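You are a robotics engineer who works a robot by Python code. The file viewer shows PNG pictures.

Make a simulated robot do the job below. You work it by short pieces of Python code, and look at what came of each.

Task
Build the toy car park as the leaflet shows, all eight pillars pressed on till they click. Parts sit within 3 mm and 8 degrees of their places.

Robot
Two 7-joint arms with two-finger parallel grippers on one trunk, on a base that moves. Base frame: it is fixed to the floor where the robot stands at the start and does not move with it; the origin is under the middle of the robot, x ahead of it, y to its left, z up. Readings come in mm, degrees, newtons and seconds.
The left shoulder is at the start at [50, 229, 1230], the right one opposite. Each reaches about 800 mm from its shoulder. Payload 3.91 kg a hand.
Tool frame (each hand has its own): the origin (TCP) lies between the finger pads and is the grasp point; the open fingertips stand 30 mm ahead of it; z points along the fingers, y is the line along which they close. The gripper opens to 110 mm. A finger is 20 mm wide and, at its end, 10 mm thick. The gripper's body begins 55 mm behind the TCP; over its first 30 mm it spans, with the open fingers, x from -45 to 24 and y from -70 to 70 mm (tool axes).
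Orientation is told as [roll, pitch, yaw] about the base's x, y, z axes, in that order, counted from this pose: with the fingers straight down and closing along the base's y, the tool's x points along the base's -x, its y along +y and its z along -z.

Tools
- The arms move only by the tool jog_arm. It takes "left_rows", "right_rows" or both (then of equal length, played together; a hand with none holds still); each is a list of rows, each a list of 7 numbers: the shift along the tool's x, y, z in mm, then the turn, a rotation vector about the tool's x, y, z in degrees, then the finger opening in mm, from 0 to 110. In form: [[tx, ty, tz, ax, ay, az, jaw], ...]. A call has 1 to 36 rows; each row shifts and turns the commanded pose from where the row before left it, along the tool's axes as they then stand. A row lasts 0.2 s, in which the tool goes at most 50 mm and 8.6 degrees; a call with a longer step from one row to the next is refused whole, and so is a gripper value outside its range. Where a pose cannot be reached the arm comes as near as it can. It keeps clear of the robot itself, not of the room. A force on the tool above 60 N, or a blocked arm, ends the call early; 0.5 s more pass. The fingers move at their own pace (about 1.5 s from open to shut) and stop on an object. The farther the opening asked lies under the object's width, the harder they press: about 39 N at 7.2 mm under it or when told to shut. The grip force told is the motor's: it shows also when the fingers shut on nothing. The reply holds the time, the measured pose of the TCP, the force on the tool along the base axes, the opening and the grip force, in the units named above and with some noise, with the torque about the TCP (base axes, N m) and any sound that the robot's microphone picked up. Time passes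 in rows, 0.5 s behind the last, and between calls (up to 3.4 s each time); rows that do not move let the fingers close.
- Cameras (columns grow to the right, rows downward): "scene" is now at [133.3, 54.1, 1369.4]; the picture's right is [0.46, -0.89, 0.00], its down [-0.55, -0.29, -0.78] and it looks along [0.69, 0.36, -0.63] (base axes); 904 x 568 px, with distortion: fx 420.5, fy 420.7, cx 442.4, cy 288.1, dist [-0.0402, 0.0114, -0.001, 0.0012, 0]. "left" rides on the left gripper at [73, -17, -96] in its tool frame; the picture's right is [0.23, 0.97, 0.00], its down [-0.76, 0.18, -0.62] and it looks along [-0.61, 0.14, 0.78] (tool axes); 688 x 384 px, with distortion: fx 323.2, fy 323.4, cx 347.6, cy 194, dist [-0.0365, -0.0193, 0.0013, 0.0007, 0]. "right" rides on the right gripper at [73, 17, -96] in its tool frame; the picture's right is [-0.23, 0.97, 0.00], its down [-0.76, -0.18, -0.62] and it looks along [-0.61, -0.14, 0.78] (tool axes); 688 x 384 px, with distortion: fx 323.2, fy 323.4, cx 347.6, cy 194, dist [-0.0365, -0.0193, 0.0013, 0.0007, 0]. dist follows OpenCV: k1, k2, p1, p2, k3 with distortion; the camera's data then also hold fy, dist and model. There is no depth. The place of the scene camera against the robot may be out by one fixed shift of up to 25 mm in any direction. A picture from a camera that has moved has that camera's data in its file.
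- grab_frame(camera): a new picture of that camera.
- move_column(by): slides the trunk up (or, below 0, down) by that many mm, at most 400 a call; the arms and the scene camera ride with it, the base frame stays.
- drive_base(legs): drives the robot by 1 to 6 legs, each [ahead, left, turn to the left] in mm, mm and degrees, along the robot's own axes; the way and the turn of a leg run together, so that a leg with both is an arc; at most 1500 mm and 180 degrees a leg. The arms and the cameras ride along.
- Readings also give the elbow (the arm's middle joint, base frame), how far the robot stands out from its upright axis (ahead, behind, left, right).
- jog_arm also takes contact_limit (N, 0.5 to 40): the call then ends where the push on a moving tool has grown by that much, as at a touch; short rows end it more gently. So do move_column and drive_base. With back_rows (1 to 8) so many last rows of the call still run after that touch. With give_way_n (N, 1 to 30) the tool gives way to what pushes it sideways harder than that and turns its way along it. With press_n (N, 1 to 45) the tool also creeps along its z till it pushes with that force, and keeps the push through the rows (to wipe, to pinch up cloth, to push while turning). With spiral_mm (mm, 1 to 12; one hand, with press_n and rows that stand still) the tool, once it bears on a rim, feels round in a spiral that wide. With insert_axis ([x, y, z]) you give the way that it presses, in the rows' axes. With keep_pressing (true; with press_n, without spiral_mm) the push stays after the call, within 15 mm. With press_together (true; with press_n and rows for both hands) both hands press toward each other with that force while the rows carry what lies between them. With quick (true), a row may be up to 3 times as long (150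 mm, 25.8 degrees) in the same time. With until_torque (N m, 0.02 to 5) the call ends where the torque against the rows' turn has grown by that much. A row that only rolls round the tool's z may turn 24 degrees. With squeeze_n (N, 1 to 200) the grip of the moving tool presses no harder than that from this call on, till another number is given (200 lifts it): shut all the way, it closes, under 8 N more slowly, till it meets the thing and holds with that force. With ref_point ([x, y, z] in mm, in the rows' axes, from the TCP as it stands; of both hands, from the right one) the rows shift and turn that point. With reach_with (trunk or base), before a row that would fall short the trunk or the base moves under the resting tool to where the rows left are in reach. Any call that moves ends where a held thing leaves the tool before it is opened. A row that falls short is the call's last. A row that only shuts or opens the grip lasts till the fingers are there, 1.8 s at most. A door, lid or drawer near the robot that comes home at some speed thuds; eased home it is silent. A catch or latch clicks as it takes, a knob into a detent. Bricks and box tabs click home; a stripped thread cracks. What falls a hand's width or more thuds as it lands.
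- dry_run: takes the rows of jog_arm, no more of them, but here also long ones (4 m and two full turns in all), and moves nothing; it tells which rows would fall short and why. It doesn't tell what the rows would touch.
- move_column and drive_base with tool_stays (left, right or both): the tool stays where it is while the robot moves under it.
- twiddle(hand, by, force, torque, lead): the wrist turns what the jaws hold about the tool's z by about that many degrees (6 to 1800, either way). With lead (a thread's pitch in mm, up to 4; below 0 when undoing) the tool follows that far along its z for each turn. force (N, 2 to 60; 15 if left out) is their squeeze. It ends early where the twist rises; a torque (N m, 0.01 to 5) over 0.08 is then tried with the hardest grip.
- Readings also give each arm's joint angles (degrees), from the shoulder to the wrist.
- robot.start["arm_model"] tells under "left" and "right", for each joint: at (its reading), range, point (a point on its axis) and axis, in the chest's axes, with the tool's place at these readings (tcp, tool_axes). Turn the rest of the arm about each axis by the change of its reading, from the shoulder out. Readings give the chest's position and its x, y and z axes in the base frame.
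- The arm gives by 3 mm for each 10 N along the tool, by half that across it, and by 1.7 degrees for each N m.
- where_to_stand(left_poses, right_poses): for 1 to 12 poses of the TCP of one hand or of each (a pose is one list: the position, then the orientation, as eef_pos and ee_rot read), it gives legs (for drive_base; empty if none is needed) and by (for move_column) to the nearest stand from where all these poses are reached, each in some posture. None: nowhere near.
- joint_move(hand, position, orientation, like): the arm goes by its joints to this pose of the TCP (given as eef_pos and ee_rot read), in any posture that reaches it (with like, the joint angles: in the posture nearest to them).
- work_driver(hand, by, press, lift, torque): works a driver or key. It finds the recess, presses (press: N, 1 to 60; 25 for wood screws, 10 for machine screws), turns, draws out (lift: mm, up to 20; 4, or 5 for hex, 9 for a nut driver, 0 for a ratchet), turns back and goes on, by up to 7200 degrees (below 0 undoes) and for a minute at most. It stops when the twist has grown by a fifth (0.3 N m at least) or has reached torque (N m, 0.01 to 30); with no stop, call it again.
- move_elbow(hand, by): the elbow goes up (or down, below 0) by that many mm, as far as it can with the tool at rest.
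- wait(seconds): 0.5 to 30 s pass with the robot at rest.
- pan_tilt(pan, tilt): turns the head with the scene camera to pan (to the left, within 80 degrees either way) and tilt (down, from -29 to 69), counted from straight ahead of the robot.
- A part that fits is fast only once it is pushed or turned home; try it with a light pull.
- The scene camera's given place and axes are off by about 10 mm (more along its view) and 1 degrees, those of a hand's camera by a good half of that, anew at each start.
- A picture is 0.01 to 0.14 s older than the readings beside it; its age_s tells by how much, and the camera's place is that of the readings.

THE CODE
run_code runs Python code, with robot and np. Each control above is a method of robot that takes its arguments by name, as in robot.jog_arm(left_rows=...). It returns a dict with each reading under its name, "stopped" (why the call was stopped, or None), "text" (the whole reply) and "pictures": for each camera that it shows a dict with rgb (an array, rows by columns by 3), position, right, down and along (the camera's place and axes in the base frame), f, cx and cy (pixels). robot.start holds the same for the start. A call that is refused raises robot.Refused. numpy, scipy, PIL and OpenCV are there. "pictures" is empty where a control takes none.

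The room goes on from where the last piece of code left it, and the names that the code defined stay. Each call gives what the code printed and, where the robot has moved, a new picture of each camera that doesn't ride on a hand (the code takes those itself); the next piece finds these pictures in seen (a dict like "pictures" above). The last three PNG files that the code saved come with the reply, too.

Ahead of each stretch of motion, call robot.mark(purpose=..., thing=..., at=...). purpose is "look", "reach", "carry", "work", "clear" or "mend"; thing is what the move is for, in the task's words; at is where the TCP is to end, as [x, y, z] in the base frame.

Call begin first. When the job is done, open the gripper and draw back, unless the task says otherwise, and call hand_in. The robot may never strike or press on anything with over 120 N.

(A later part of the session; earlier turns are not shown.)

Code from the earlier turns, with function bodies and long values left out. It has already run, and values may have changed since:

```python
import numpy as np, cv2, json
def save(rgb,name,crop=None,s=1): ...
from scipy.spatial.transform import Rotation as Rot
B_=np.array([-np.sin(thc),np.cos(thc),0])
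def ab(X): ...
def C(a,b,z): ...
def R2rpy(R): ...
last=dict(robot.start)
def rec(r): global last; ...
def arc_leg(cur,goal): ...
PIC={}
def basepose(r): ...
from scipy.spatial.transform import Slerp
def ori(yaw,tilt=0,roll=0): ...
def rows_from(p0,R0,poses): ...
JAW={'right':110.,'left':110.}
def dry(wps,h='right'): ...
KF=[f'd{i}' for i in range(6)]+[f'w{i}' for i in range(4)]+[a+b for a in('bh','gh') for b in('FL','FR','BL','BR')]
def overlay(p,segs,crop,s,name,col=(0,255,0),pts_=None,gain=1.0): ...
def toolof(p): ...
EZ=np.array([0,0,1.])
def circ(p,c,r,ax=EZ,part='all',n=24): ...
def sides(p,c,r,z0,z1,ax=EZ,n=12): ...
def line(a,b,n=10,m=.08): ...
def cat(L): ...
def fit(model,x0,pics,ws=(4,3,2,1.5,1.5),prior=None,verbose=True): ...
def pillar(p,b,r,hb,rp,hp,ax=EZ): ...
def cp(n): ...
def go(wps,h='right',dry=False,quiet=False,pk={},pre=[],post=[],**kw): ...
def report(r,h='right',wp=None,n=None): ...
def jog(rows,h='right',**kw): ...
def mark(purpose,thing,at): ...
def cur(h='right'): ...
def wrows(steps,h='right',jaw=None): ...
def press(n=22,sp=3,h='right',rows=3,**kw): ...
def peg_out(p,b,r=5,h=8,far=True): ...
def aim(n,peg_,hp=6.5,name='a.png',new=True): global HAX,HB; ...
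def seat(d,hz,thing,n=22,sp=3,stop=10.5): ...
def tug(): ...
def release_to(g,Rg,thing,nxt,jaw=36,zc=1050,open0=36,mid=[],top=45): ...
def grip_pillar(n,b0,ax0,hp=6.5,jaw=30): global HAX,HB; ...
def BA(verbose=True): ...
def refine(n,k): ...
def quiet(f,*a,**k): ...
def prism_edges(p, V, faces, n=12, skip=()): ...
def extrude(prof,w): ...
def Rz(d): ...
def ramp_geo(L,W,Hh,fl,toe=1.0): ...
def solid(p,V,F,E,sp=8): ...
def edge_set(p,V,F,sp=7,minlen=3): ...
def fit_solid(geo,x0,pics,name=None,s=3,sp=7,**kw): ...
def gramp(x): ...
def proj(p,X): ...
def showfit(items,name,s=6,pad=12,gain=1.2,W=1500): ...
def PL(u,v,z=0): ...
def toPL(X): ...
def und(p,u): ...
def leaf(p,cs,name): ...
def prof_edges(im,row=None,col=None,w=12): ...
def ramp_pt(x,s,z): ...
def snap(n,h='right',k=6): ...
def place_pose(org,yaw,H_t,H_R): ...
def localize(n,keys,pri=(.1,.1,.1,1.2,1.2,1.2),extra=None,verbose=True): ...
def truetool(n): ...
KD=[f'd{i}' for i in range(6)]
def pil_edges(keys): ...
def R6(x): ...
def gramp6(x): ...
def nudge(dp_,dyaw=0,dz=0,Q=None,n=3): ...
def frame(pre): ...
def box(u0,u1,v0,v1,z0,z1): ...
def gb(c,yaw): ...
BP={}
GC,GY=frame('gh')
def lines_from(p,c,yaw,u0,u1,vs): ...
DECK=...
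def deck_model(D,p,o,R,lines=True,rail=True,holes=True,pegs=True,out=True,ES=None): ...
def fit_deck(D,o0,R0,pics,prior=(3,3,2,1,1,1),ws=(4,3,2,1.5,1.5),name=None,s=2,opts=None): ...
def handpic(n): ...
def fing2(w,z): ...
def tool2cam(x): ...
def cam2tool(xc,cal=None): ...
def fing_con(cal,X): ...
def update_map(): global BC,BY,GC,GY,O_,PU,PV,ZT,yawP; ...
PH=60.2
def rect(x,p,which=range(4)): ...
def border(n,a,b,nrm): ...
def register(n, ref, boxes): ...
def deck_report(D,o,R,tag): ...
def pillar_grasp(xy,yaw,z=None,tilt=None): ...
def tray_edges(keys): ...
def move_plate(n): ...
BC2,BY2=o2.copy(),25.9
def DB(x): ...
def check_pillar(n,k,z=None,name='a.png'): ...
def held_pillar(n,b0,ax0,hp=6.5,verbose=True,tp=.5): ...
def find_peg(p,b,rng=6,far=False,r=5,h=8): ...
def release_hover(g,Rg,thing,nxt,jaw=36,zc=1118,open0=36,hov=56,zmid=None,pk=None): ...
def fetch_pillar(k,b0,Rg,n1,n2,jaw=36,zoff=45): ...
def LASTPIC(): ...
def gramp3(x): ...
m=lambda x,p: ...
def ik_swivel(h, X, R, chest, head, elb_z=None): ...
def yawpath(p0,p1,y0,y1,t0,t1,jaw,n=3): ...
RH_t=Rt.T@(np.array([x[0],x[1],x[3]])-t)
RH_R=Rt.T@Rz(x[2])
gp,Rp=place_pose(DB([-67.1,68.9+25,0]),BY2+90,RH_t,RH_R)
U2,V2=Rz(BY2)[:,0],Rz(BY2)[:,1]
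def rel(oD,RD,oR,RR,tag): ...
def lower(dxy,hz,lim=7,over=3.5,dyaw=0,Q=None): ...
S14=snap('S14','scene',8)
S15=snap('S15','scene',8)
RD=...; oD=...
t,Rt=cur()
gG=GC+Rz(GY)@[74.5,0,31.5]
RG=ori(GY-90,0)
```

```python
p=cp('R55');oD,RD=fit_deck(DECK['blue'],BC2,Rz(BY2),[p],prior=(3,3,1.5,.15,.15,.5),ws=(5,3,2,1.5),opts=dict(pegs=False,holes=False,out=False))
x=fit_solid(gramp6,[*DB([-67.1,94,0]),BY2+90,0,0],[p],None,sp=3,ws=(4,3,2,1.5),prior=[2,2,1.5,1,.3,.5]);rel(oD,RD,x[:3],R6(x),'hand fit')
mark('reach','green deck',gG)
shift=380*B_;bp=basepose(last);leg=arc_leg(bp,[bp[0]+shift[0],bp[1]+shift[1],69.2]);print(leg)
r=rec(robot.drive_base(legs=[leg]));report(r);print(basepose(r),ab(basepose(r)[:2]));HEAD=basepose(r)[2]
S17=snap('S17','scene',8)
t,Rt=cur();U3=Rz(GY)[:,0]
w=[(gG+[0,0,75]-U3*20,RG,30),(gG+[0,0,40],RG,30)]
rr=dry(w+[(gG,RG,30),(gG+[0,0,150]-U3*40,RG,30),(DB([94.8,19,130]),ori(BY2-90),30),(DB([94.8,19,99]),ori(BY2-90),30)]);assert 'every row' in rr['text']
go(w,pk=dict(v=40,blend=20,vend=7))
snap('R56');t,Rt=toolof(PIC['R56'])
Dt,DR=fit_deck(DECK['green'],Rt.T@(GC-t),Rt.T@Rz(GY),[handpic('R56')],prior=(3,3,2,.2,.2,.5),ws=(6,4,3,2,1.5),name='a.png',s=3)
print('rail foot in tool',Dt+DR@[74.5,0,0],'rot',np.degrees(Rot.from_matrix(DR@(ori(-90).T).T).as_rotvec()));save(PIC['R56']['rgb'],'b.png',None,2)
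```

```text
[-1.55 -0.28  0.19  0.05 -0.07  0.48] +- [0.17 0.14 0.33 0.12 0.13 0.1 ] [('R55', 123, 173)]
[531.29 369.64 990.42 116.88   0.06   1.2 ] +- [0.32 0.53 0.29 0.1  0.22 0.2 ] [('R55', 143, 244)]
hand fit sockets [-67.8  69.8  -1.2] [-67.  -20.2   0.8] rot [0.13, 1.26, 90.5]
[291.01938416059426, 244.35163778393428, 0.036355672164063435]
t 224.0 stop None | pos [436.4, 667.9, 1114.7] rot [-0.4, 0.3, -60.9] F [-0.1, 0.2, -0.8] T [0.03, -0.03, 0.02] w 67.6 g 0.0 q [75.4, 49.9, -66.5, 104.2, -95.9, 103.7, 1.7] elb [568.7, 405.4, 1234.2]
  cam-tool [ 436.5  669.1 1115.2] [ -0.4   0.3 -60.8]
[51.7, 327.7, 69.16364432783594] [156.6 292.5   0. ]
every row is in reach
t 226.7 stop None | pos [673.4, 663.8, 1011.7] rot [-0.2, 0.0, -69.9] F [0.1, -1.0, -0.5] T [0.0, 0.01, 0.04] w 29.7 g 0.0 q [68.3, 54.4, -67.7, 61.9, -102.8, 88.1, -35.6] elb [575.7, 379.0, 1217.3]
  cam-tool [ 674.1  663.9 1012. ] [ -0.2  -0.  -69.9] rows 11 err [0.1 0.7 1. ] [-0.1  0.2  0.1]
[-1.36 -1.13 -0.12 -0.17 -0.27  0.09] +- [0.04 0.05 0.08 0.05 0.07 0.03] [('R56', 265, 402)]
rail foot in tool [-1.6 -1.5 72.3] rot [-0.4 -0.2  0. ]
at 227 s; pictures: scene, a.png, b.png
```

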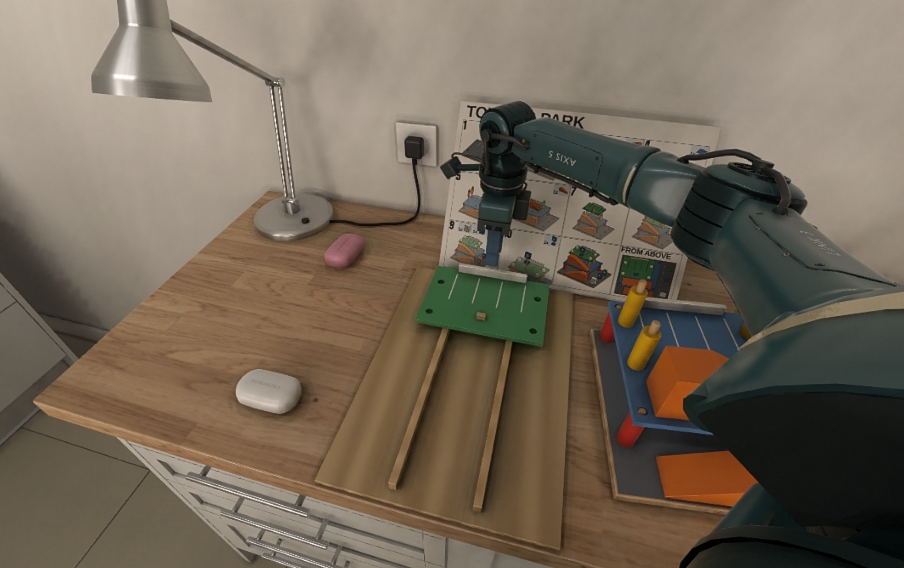

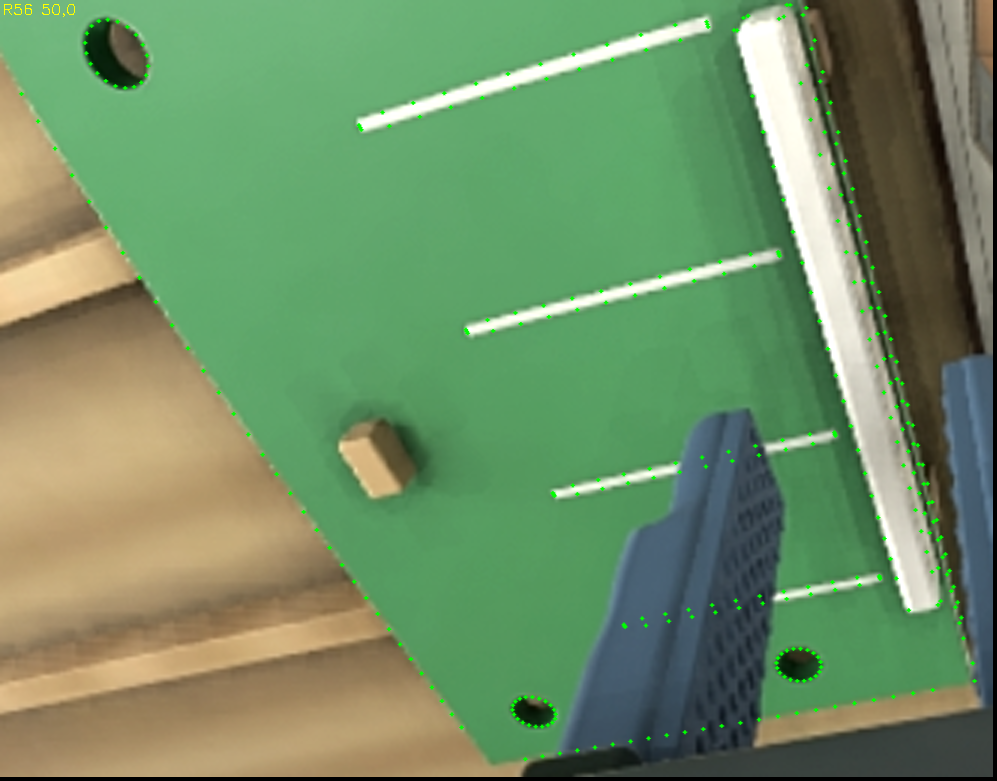

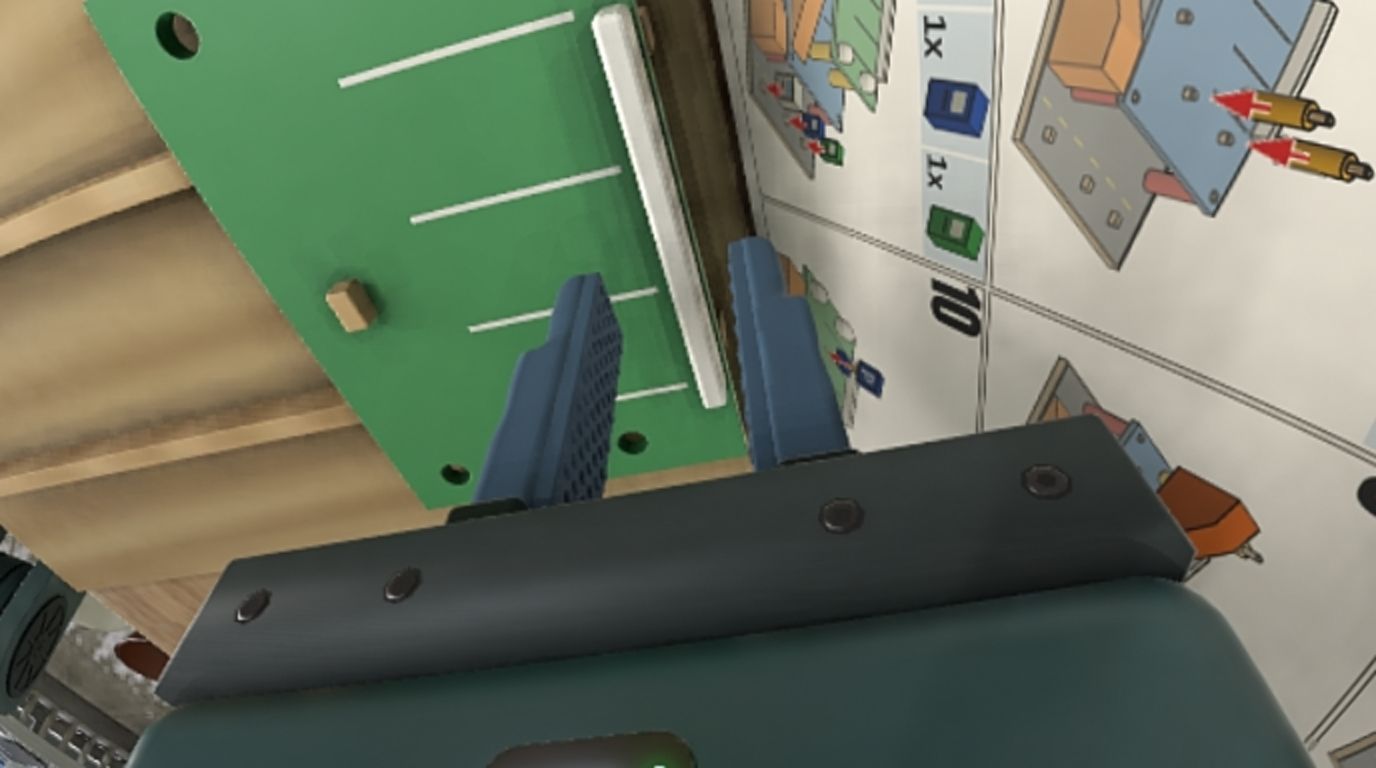

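```python
DECK['green']['rail']=[71,79,-60,59.5,0,14.5];DECK['green']['out']=[-59.5,80.3,-100.3,99.7,-8,0]
e=Dt+DR@[75,0,0];t,Rt=cur()
go([(t+Rt@[e[0],e[1],e[2]-36.5],Rt,28)],pk=dict(v=18,acc=8,vend=5))
snap('R57');Dt,DR=fit_deck(DECK['green'],Dt-[e[0],e[1],e[2]-36.5],DR,[handpic('R57')],prior=(3,3,2,.2,.2,.5),ws=(6,4,3,2,1.5),name='a.png',s=3)
e=Dt+DR@[75,0,0];rv=np.degrees(Rot.from_matrix(DR@(ori(-90).T).T).as_rotvec());print('rail foot in tool',e,'rot',rv)
assert 33<e[2]<40 and abs(e[1])<4
dz=e[2]-32
jog([[0,e[1]+.3,dz*.65,0,0,rv[2],22],[0,0,dz*.35,0,0,0,17],[0,0,0,0,0,0,0]])
snap('R58');Dt,DR=fit_deck(DECK['green'],Dt-[0,e[1]+.3,dz],DR,[handpic('R58')],prior=(2,2,2,.3,.3,.5))
print('rail foot in tool',Dt+DR@[75,0,0],'rot',np.degrees(Rot.from_matrix(DR@(ori(-90).T).T).as_rotvec()))
```

```text
t 227.9 stop None | pos [672.7, 662.0, 975.4] rot [-0.2, 0.1, -69.9] F [0.6, 0.0, 0.1] T [0.0, -0.02, 0.0] w 28.1 g 0.0 q [65.0, 53.3, -68.3, 59.9, -103.1, 83.8, -36.3] elb [570.9, 378.7, 1203.3]
  cam-tool [672.7 662.  975.7] [ -0.2   0.1 -69.9] rows 5 err [-0.9 -0.  -0.6] [0.1 0.  0.1]
[-0.33 -0.74 -0.46  0.   -0.26 -0.07] +- [0.03 0.04 0.08 0.06 0.07 0.03] [('R57', 189, 402)]
rail foot in tool [-0.8 -0.3 36.6] rot [-0.7 -0.2  0.1]
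t 229.0 stop None | pos [673.6, 661.9, 971.8] rot [-0.2, 0.0, -69.9] F [0.9, 0.1, -0.3] T [0.0, -0.01, 0.04] w 7.1 g 38.3 q [64.6, 53.0, -68.4, 59.5, -103.1, 83.3, -36.5] elb [571.8, 381.6, 1201.3]
  cam-tool [673.9 661.9 971.3] [ -0.2   0.  -69.9]
[-0.05  0.18  0.2  -0.02 -0.3   0.07] +- [0.05 0.04 0.08 0.06 0.07 0.04] [('R58', 148, 402)]
rail foot in tool [-0.6 -0.4 31.4] rot [-1.  -0.2  0. ]
at 229 s; pictures: scene, a.png
```

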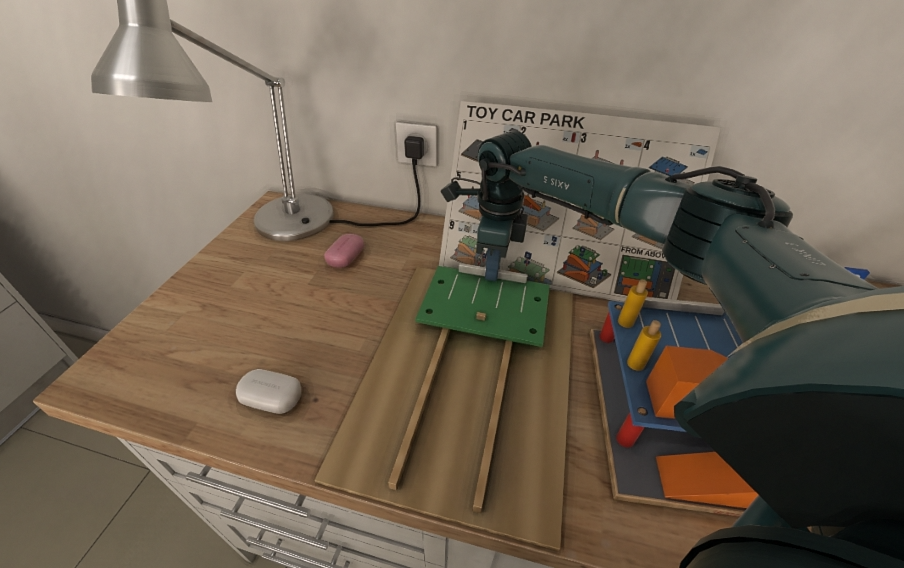

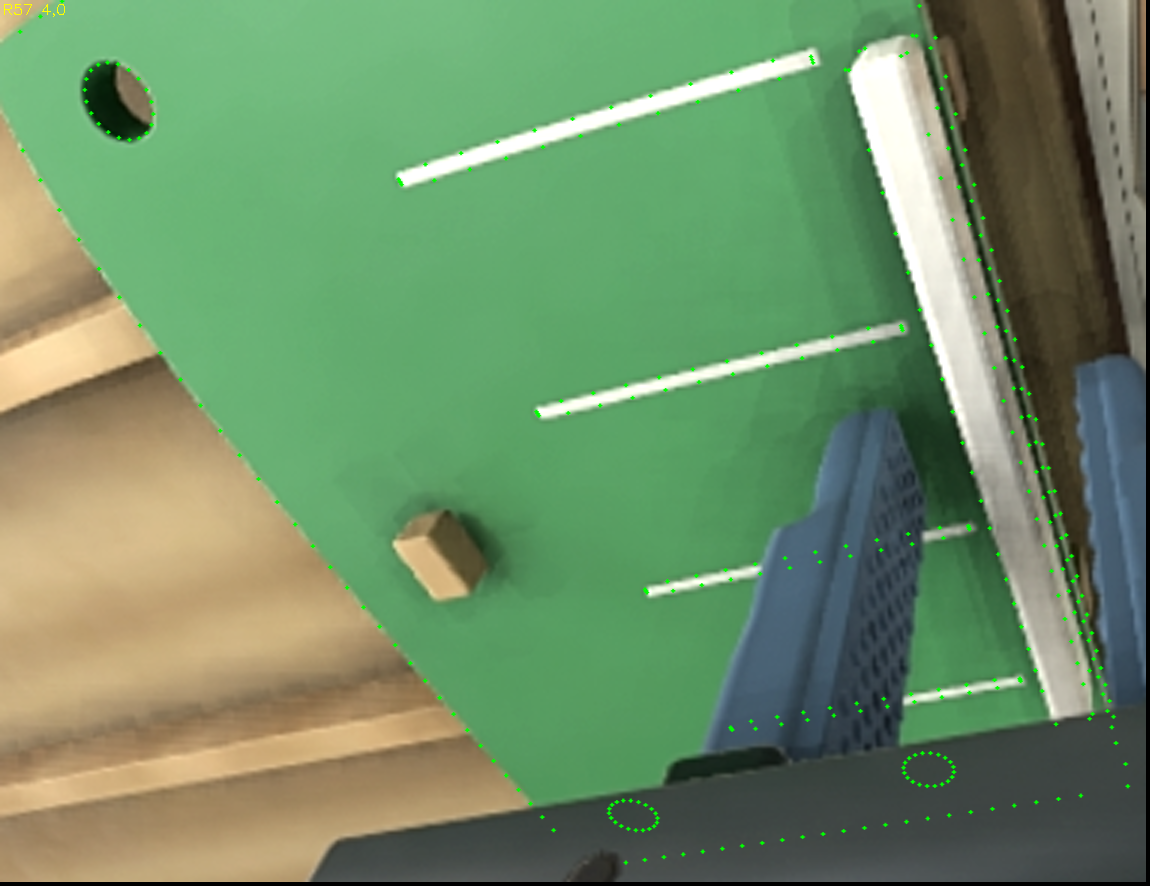

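```python
t,Rt=cur();yw=Rot.from_matrix(Rt@DR).as_euler('xyz',degrees=True)[2];DR0=Rt.T@Rz(yw)
Dt,DR=fit_deck(DECK['green'],Dt,DR0,[handpic('R58')],prior=(2,2,2,.02,.02,.3),ws=(3,2,1.5));print(Dt+DR@[75,0,0])
localize('S16',KD+KF[14:],pri=(.15,.15,.15,3,3,3),extra=pil_edges(['FL']))
oS,RS=fit_deck(DECK['blue'],BC2,Rz(BY2),[cp('S16')],prior=(3,3,.1,.03,.03,.5),ws=(3,2,1.5),opts=dict(pegs=False,rail=False))
print(oS,Rot.from_matrix(RS).as_euler('xyz',degrees=True),oD,Rot.from_matrix(RD).as_euler('xyz',degrees=True))
BC2=np.array([*((oS+oD)/2)[:2],992.]);BY2=(Rot.from_matrix(RS).as_euler('xyz',degrees=True)[2]+Rot.from_matrix(RD).as_euler('xyz',degrees=True)[2])/2
YC=np.mean([BP[k] for k in('yFL','yFR','yBL','yBR')],0);print(YC)
gp,Rp=place_pose(DB(YC+[0,0,PH+8]),BY2,Dt,DR);print(gp,R2rpy(Rp),ab(gp),ab(t))
db=(t-gp)@B_;zc=gp[2]+36
pre=gp+B_*db;pre[2]=zc
w=[(t+[0,0,35],Rt,0),(pre,Rp,0)];pk=dict(v=32,acc=7,blend=18,vend=6)
rr=go(w,dry=True,pk=pk);assert 'every row' in rr['text']
mark('carry','green deck',gp);go(w,pk=pk)
bp=basepose(last);leg=arc_leg(bp,[bp[0]-B_[0]*db,bp[1]-B_[1]*db,bp[2]]);print(leg,db)
r=rec(robot.drive_base(legs=[leg]));report(r);print(basepose(r),ab(basepose(r)[:2]));HEAD=basepose(r)[2]
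p=snap('R59');save(p['rgb'],'a.png',None,2);S18=snap('S18','scene',8);save(S18['rgb'],'b.png',(370,190,690,460),4)
```

```text
[-0.2  -0.11 -0.5  -0.   -0.01 -0.16] +- [0.04 0.04 0.07 0.02 0.02 0.04] [('R58', 133, 402)]
[-0.9 -0.5 33. ]
S16 ['d0', 'd1', 'd2', 'd3', 'd4', 'd5', 'ghFL', 'ghFR', 'ghBL', 'ghBR'] dp [-0.01  0.08  0.02  1.78  0.14  0.55] +- [0.07 0.1  0.05 0.97 0.75 1.03] res 0.31561168515668214
[-1.22 -0.04 -0.03 -0.    0.    0.47] +- [0.11 0.08 0.09 0.03 0.03 0.05] [('S16', 195, 270)]
[634.5 315.3 992. ] [-0.   0.  26.4] [634.3 315.  992.2] [ 0.1 -0.1 26.4]
[20.2 19.   0. ]
[ 711.5  375.5 1093.2] [ -0.2   0.  -63.4] [ 795.4  120.6 1093.2] [854.1 403.4 971.3]
10 every row is in reach
t 231.3 stop None | pos [617.3, 643.5, 1128.9] rot [-0.3, 0.0, -63.8] F [-0.4, 0.1, -2.3] T [0.03, -0.07, -0.02] w 7.0 g 39.3 q [76.6, 61.2, -63.6, 82.6, -98.3, 103.7, -28.1] elb [588.1, 352.3, 1251.5]
  cam-tool [ 617.3  643.4 1129.1] [ -0.3  -0.  -63.8] rows 10 err [-1.2  0.8 -0.1] [-0.1  0.1 -0.3]
[-216.55084728217835, -181.94201481065357, 0.0] 282.83770295345954
t 233.6 stop None | pos [706.5, 372.9, 1128.9] rot [-0.2, -0.2, -64.0] F [0.4, -0.3, -2.2] T [0.06, -0.09, 0.03] w 7.0 g 38.9 q [76.6, 61.3, -63.6, 82.7, -98.3, 103.7, -28.0] elb [676.6, 82.2, 1248.6]
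  cam-tool [ 706.8  373.1 1128.7] [ -0.2  -0.2 -64. ]
[141.7, 62.0, 68.92423228350428] [154.2  12.    0. ]
at 234 s; pictures: scene, a.png, b.png
```

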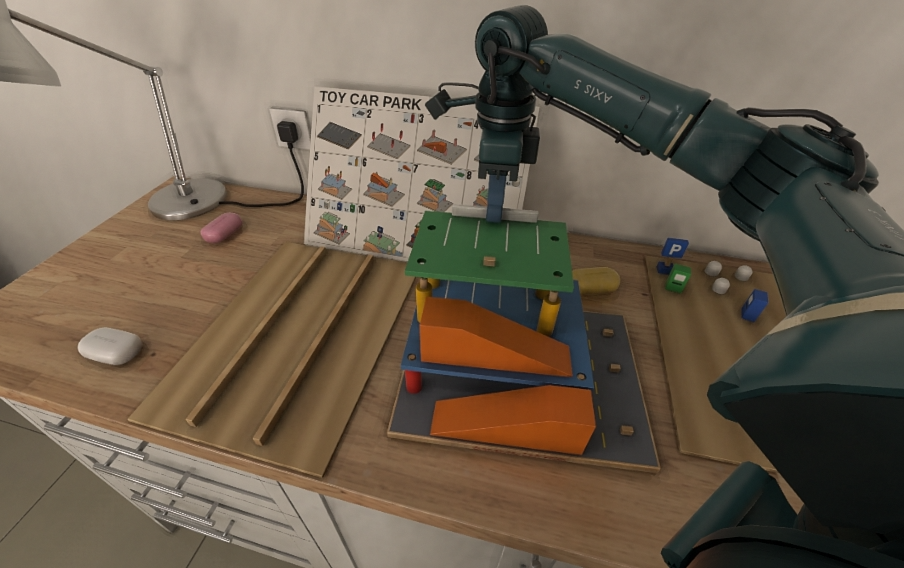

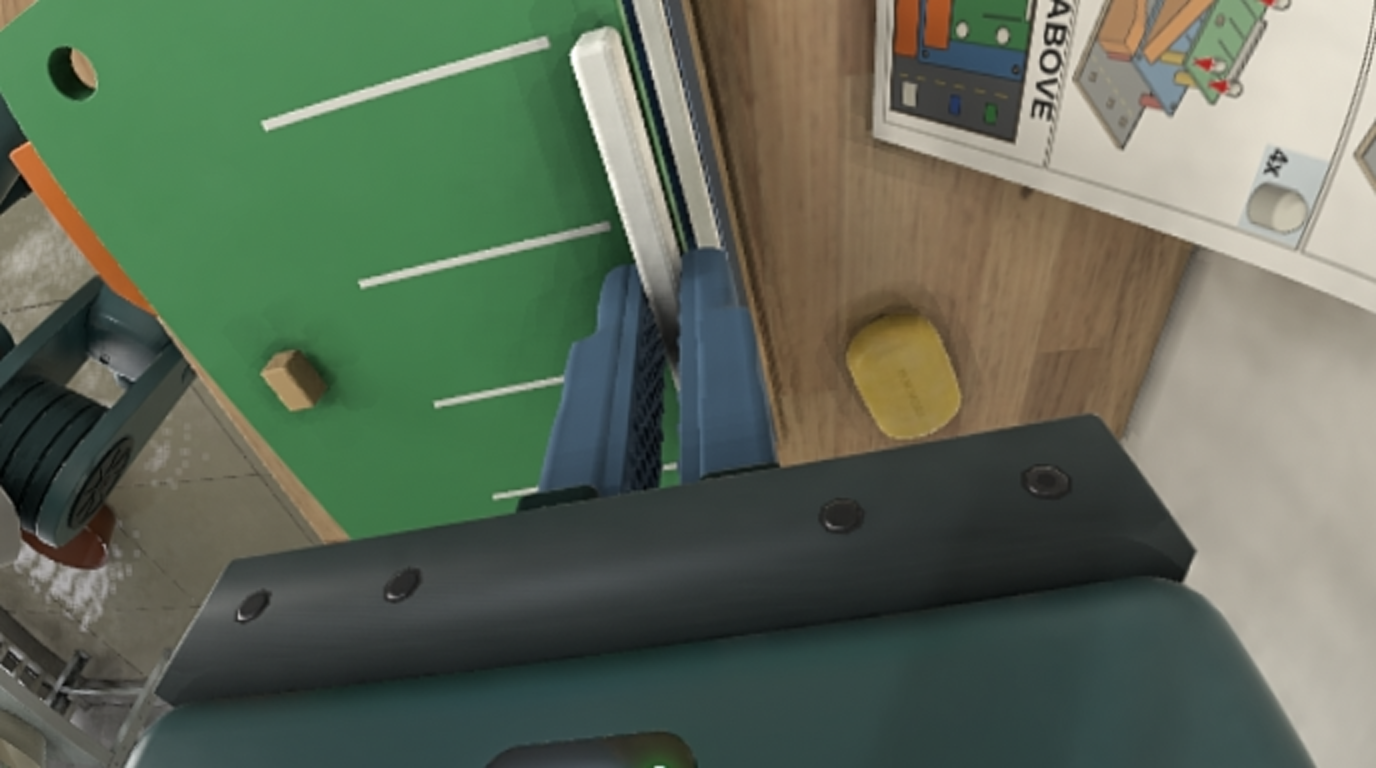

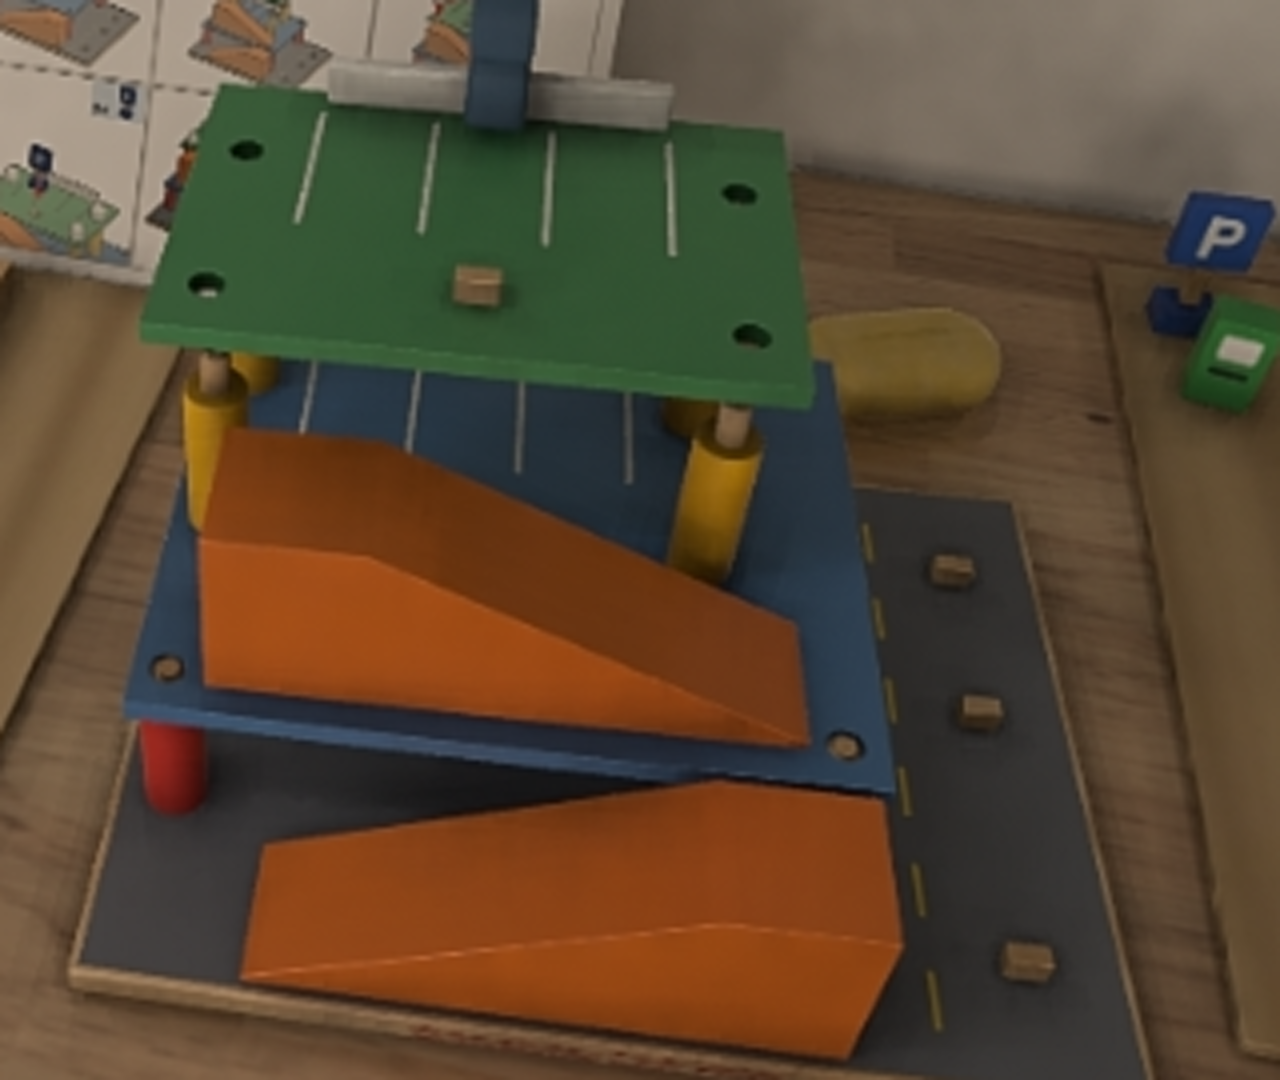

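```python
import inspect
save(PIC['S18']['rgb'],'a.png',None,1)
save(PIC['R59']['rgb'],'b.png',None,1.5)
print(cur())
```

```text
(array([ 706.8,  373.1, 1128.7]), array([[-0.4,  0.9, -0. ],
       [ 0.9,  0.4, -0. ],
       [-0. , -0. , -1. ]]))
at 234 s; pictures: a.png, b.png
```

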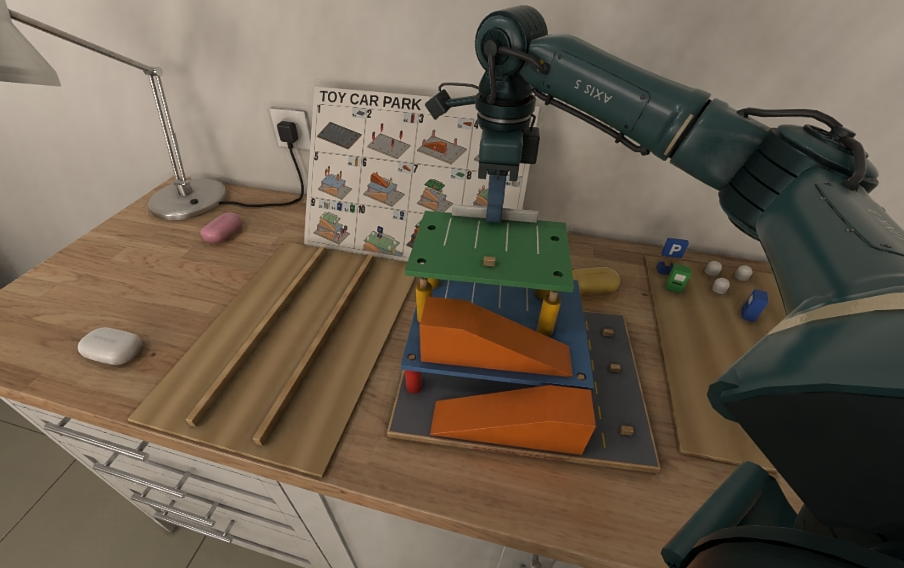

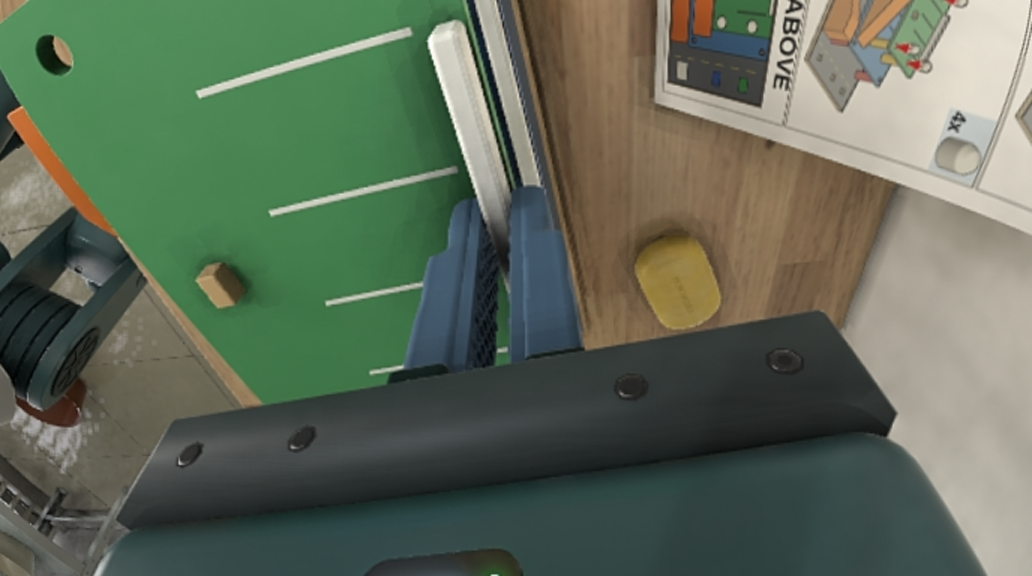

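```python
print(BP, YC, BC2, BY2, Dt, DR, gp)
p=cp('S18');t,Rt=cur()
oG=t+Rt@Dt;RG=Rt@DR
print('green now',oG,np.round(Rot.from_matrix(RG).as_euler('xyz',degrees=True),2).tolist(),'target',DB(np.array(YC)+[0,0,PH+8]))
X=deck_model(DECK['green'],p,oG,RG,ES={},lines=False)[0]
Xb=deck_model(DECK['blue'],p,BC2,Rz(BY2),ES={},lines=False)[0]
XP=cat([pillar(p,DB(BP[k]),11,PH,5,16) for k in ['yFL','yFR']])[0]
showfit([(p,np.vstack([X,Xb,XP]))],'a.png',s=6)
```

```text
{'yBL': array([ 57.1, 102.1,   0. ]), 'yFL': array([-17.1, 101.8,   0. ]), 'q1': array([-67.2,  68.8,   0. ]), 'q2': array([-67. , -20.7,  -0. ]), 'yFR': array([-16.7, -63.9,  -0. ]), 'yBR': array([ 57.5, -64.2,   0. ])} [20.2 19.   0. ] [634.4 315.1 992. ] 26.375208238681637 [ -0.6 -75.5  33.2] [[-0.  1.  0.]
 [ 1.  0. -0.]
 [-0.  0. -1.]] [ 711.5  375.5 1093.2]
green now [ 639.1  339.2 1095.8] [-0.25, 0.02, 25.81] target [ 644.1  341.1 1060.2]
at 234 s; pictures: a.png
```

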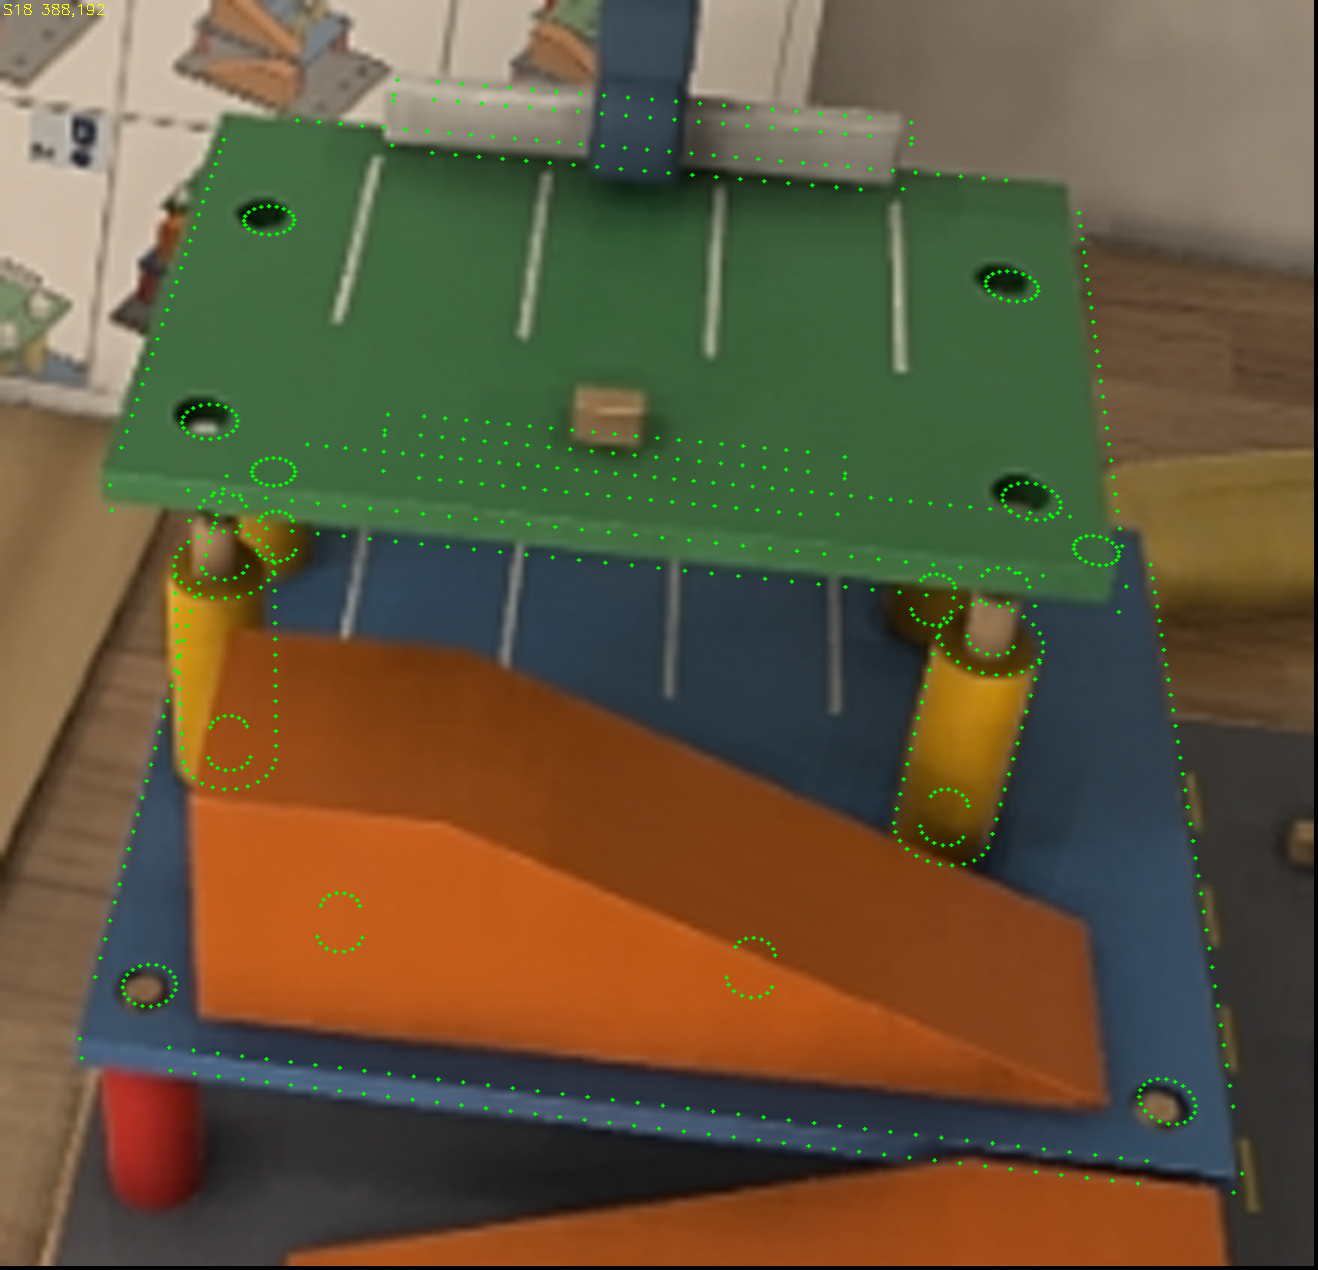

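```python
def blue_vis(p,o,R):
    T=lambda x:o+np.array(x,float)@R.T;D=DECK['blue'];u0,u1,v0,v1,z0,z1=D['out'];L=[]
    L+=[circ(p,T(h),5.75,R[:,2],'all',24) for h in D['holes'][:2]]
    L+=[line(T([u0,v0,0]),T([u0,v1,0]),30),line(T([u0,v0,-8]),T([u0,v1,-8]),30),line(T([u0,v0,0]),T([u1-10,v0,0]),25),line(T([u0,v1,0]),T([-25,v1,0]),12)]
    for v in D['lv'][:2]:
        for s in(-1.2,1.2): L.append(line(T([20,v+s,0]),T([70,v+s,0]),8))
        L.append(line(T([18.7,v-1,0]),T([18.7,v+1,0]),3,.3))
    return cat(L)
def yel_vis(p,o,R,keys=('yFL','yFR')):
    T=lambda x:o+np.array(x,float)@R.T;L=[]
    for k in keys:
        b=T(BP[k]);L+=[sides(p,b+EZ*PH,5,1,10,n=6),circ(p,b+EZ*PH,5,EZ,'near',14),circ(p,b+EZ*PH,11,EZ,'near',18)]
        L+=[sides(p,b,11,4 if k=='yFR' else 48,PH-2,n=12 if k=='yFR' else 4)]
        if k=='yFR': L.append(circ(p,b,11,EZ,'near',18))
    return cat(L)
p=cp('S18')
# blue deck + pillars
mB=lambda x,p:cat([blue_vis(p,BC2+Rz(BY2)@x[:3],Rz(BY2+x[3])),yel_vis(p,BC2+Rz(BY2)@x[:3],Rz(BY2+x[3]))])
xB=fit(mB,np.zeros(4),[p],prior=[3,3,2,1])
mB1=lambda x,p:blue_vis(p,BC2+Rz(BY2)@x[:3],Rz(BY2+x[3]))
xB1=fit(mB1,np.zeros(4),[p],prior=[3,3,2,1])
for k in ['yFL','yFR']:
    mk=lambda x,p:yel_vis(p,BC2+Rz(BY2)@[x[0],x[1],xB[2]],Rz(BY2),(k,))
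    print(k,fit(mk,xB[:2],[p],prior=[3,3]))
o2,R2=fit_deck(DECK['green'],oG,RG,[p],opts=dict(lines=True),prior=(3,3,2,.3,.3,1))
oB=BC2+Rz(BY2)@xB[:3];RB=Rz(BY2+xB[3])
with np.printoptions(precision=2):
    print('green shift',Rz(-BY2)@(o2-oG),Rot.from_matrix(R2).as_euler('xyz',degrees=True))
    print('green in blue',RB.T@(o2-oB),Rot.from_matrix(RB.T@R2).as_euler('xyz',degrees=True),'target',YC)
showfit([(p,np.vstack([mB(xB,p)[0],deck_model(DECK['green'],p,o2,R2,ES={})[0]]))],'a.png',s=6)
```

```text
[-1.89  1.39  0.78  0.04] +- [0.23 0.07 0.28 0.05] [('S18', 241, 280)]
[-0.48  1.12 -0.98  0.1 ] +- [0.26 0.09 0.33 0.05] [('S18', 167, 183)]
[-1.13  1.95] +- [0.33 0.16] [('S18', 27, 36)]
yFL [-1.1  2. ]
[-1.77  1.  ] +- [0.25 0.1 ] [('S18', 55, 61)]
yFR [-1.8  1. ]
[1.53 2.23 1.04 0.14 0.23 0.1 ] +- [0.29 0.06 0.22 0.08 0.07 0.08] [('S18', 344, 398)]
green shift [1.55 2.22 1.03] [-0.11  0.26 25.91]
green in blue [ 18.32  20.35 104.08] [-0.11  0.26 -0.51] target [20.2  18.96  0.  ]
at 234 s; pictures: a.png
```

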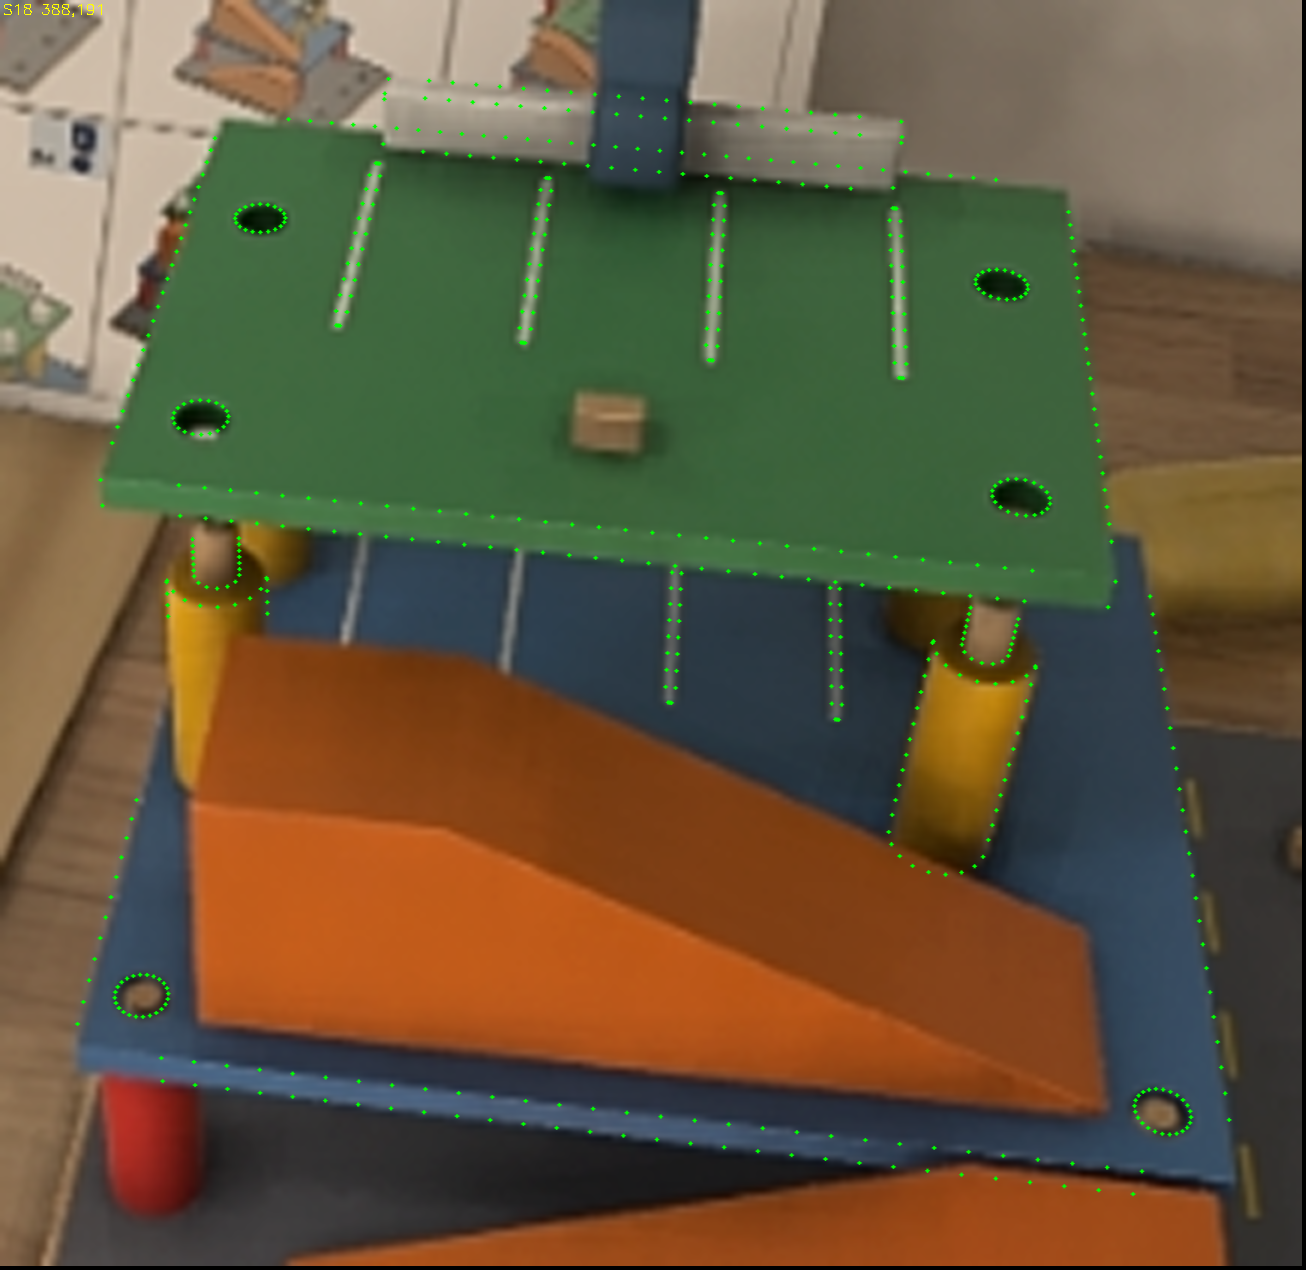

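```python
ph=cp('R59');t59,R59_=toolof(PIC['R59'])
oG=t59+R59_@Dt;RG=R59_@DR
oG2,RG2=fit_deck(DECK['green'],oG,RG,[ph],opts=dict(lines=True,out=False),prior=(1,1,1,.3,.3,.5))
with np.printoptions(precision=2): print('green (hand)',Rz(-BY2)@(oG2-oG),Rot.from_matrix(RG2).as_euler('xyz',degrees=True),'in blue',Rz(-BY2)@(oG2-BC2))
b=DB(BP['yFL'])
th=np.linspace(0,2*np.pi,40)
ring=lambda c,r:c+r*np.stack([np.cos(th),np.sin(th),0*th],1)
hc=oG2+RG2@DECK['green']['holes'][1]
im1=overlay(ph,[ring(b+EZ*(PH+16),4.3),ring(b+EZ*(PH+8),5),ring(b+EZ*PH,5),ring(b+EZ*PH,11),ring(hc,5.75),ring(hc-EZ*8,5.75)],(0,10,80,80),10,'a.png')
save(ph['rgb'],'b.png',(0,10,80,80),10)
V,F=box(*DECK['blue']['rail']);V=BC2+V@Rz(BY2).T
V2,F2=box(*DECK['blue']['out']);V2=BC2+V2@Rz(BY2).T
sg=[[V[a]+(V[b_]-V[a])*s for s in np.linspace(0,1,20)] for a,b_ in prism_edges(ph,V,F)]+[[V2[a]+(V2[b_]-V2[a])*s for s in np.linspace(0,1,20)] for a,b_ in prism_edges(ph,V2,F2)]
overlay(ph,sg,(280,0,400,140),7,'c.png')
```

```text
[ 0.33  0.11  0.75 -0.28 -0.18  0.13] +- [0.07 0.05 0.09 0.08 0.11 0.04] [('R59', 116, 253)]
green (hand) [0.33 0.11 0.75] [-0.53 -0.15 25.94] in blue [ 15.19  19.64 104.57]
at 234 s; pictures: a.png, b.png, c.png
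```

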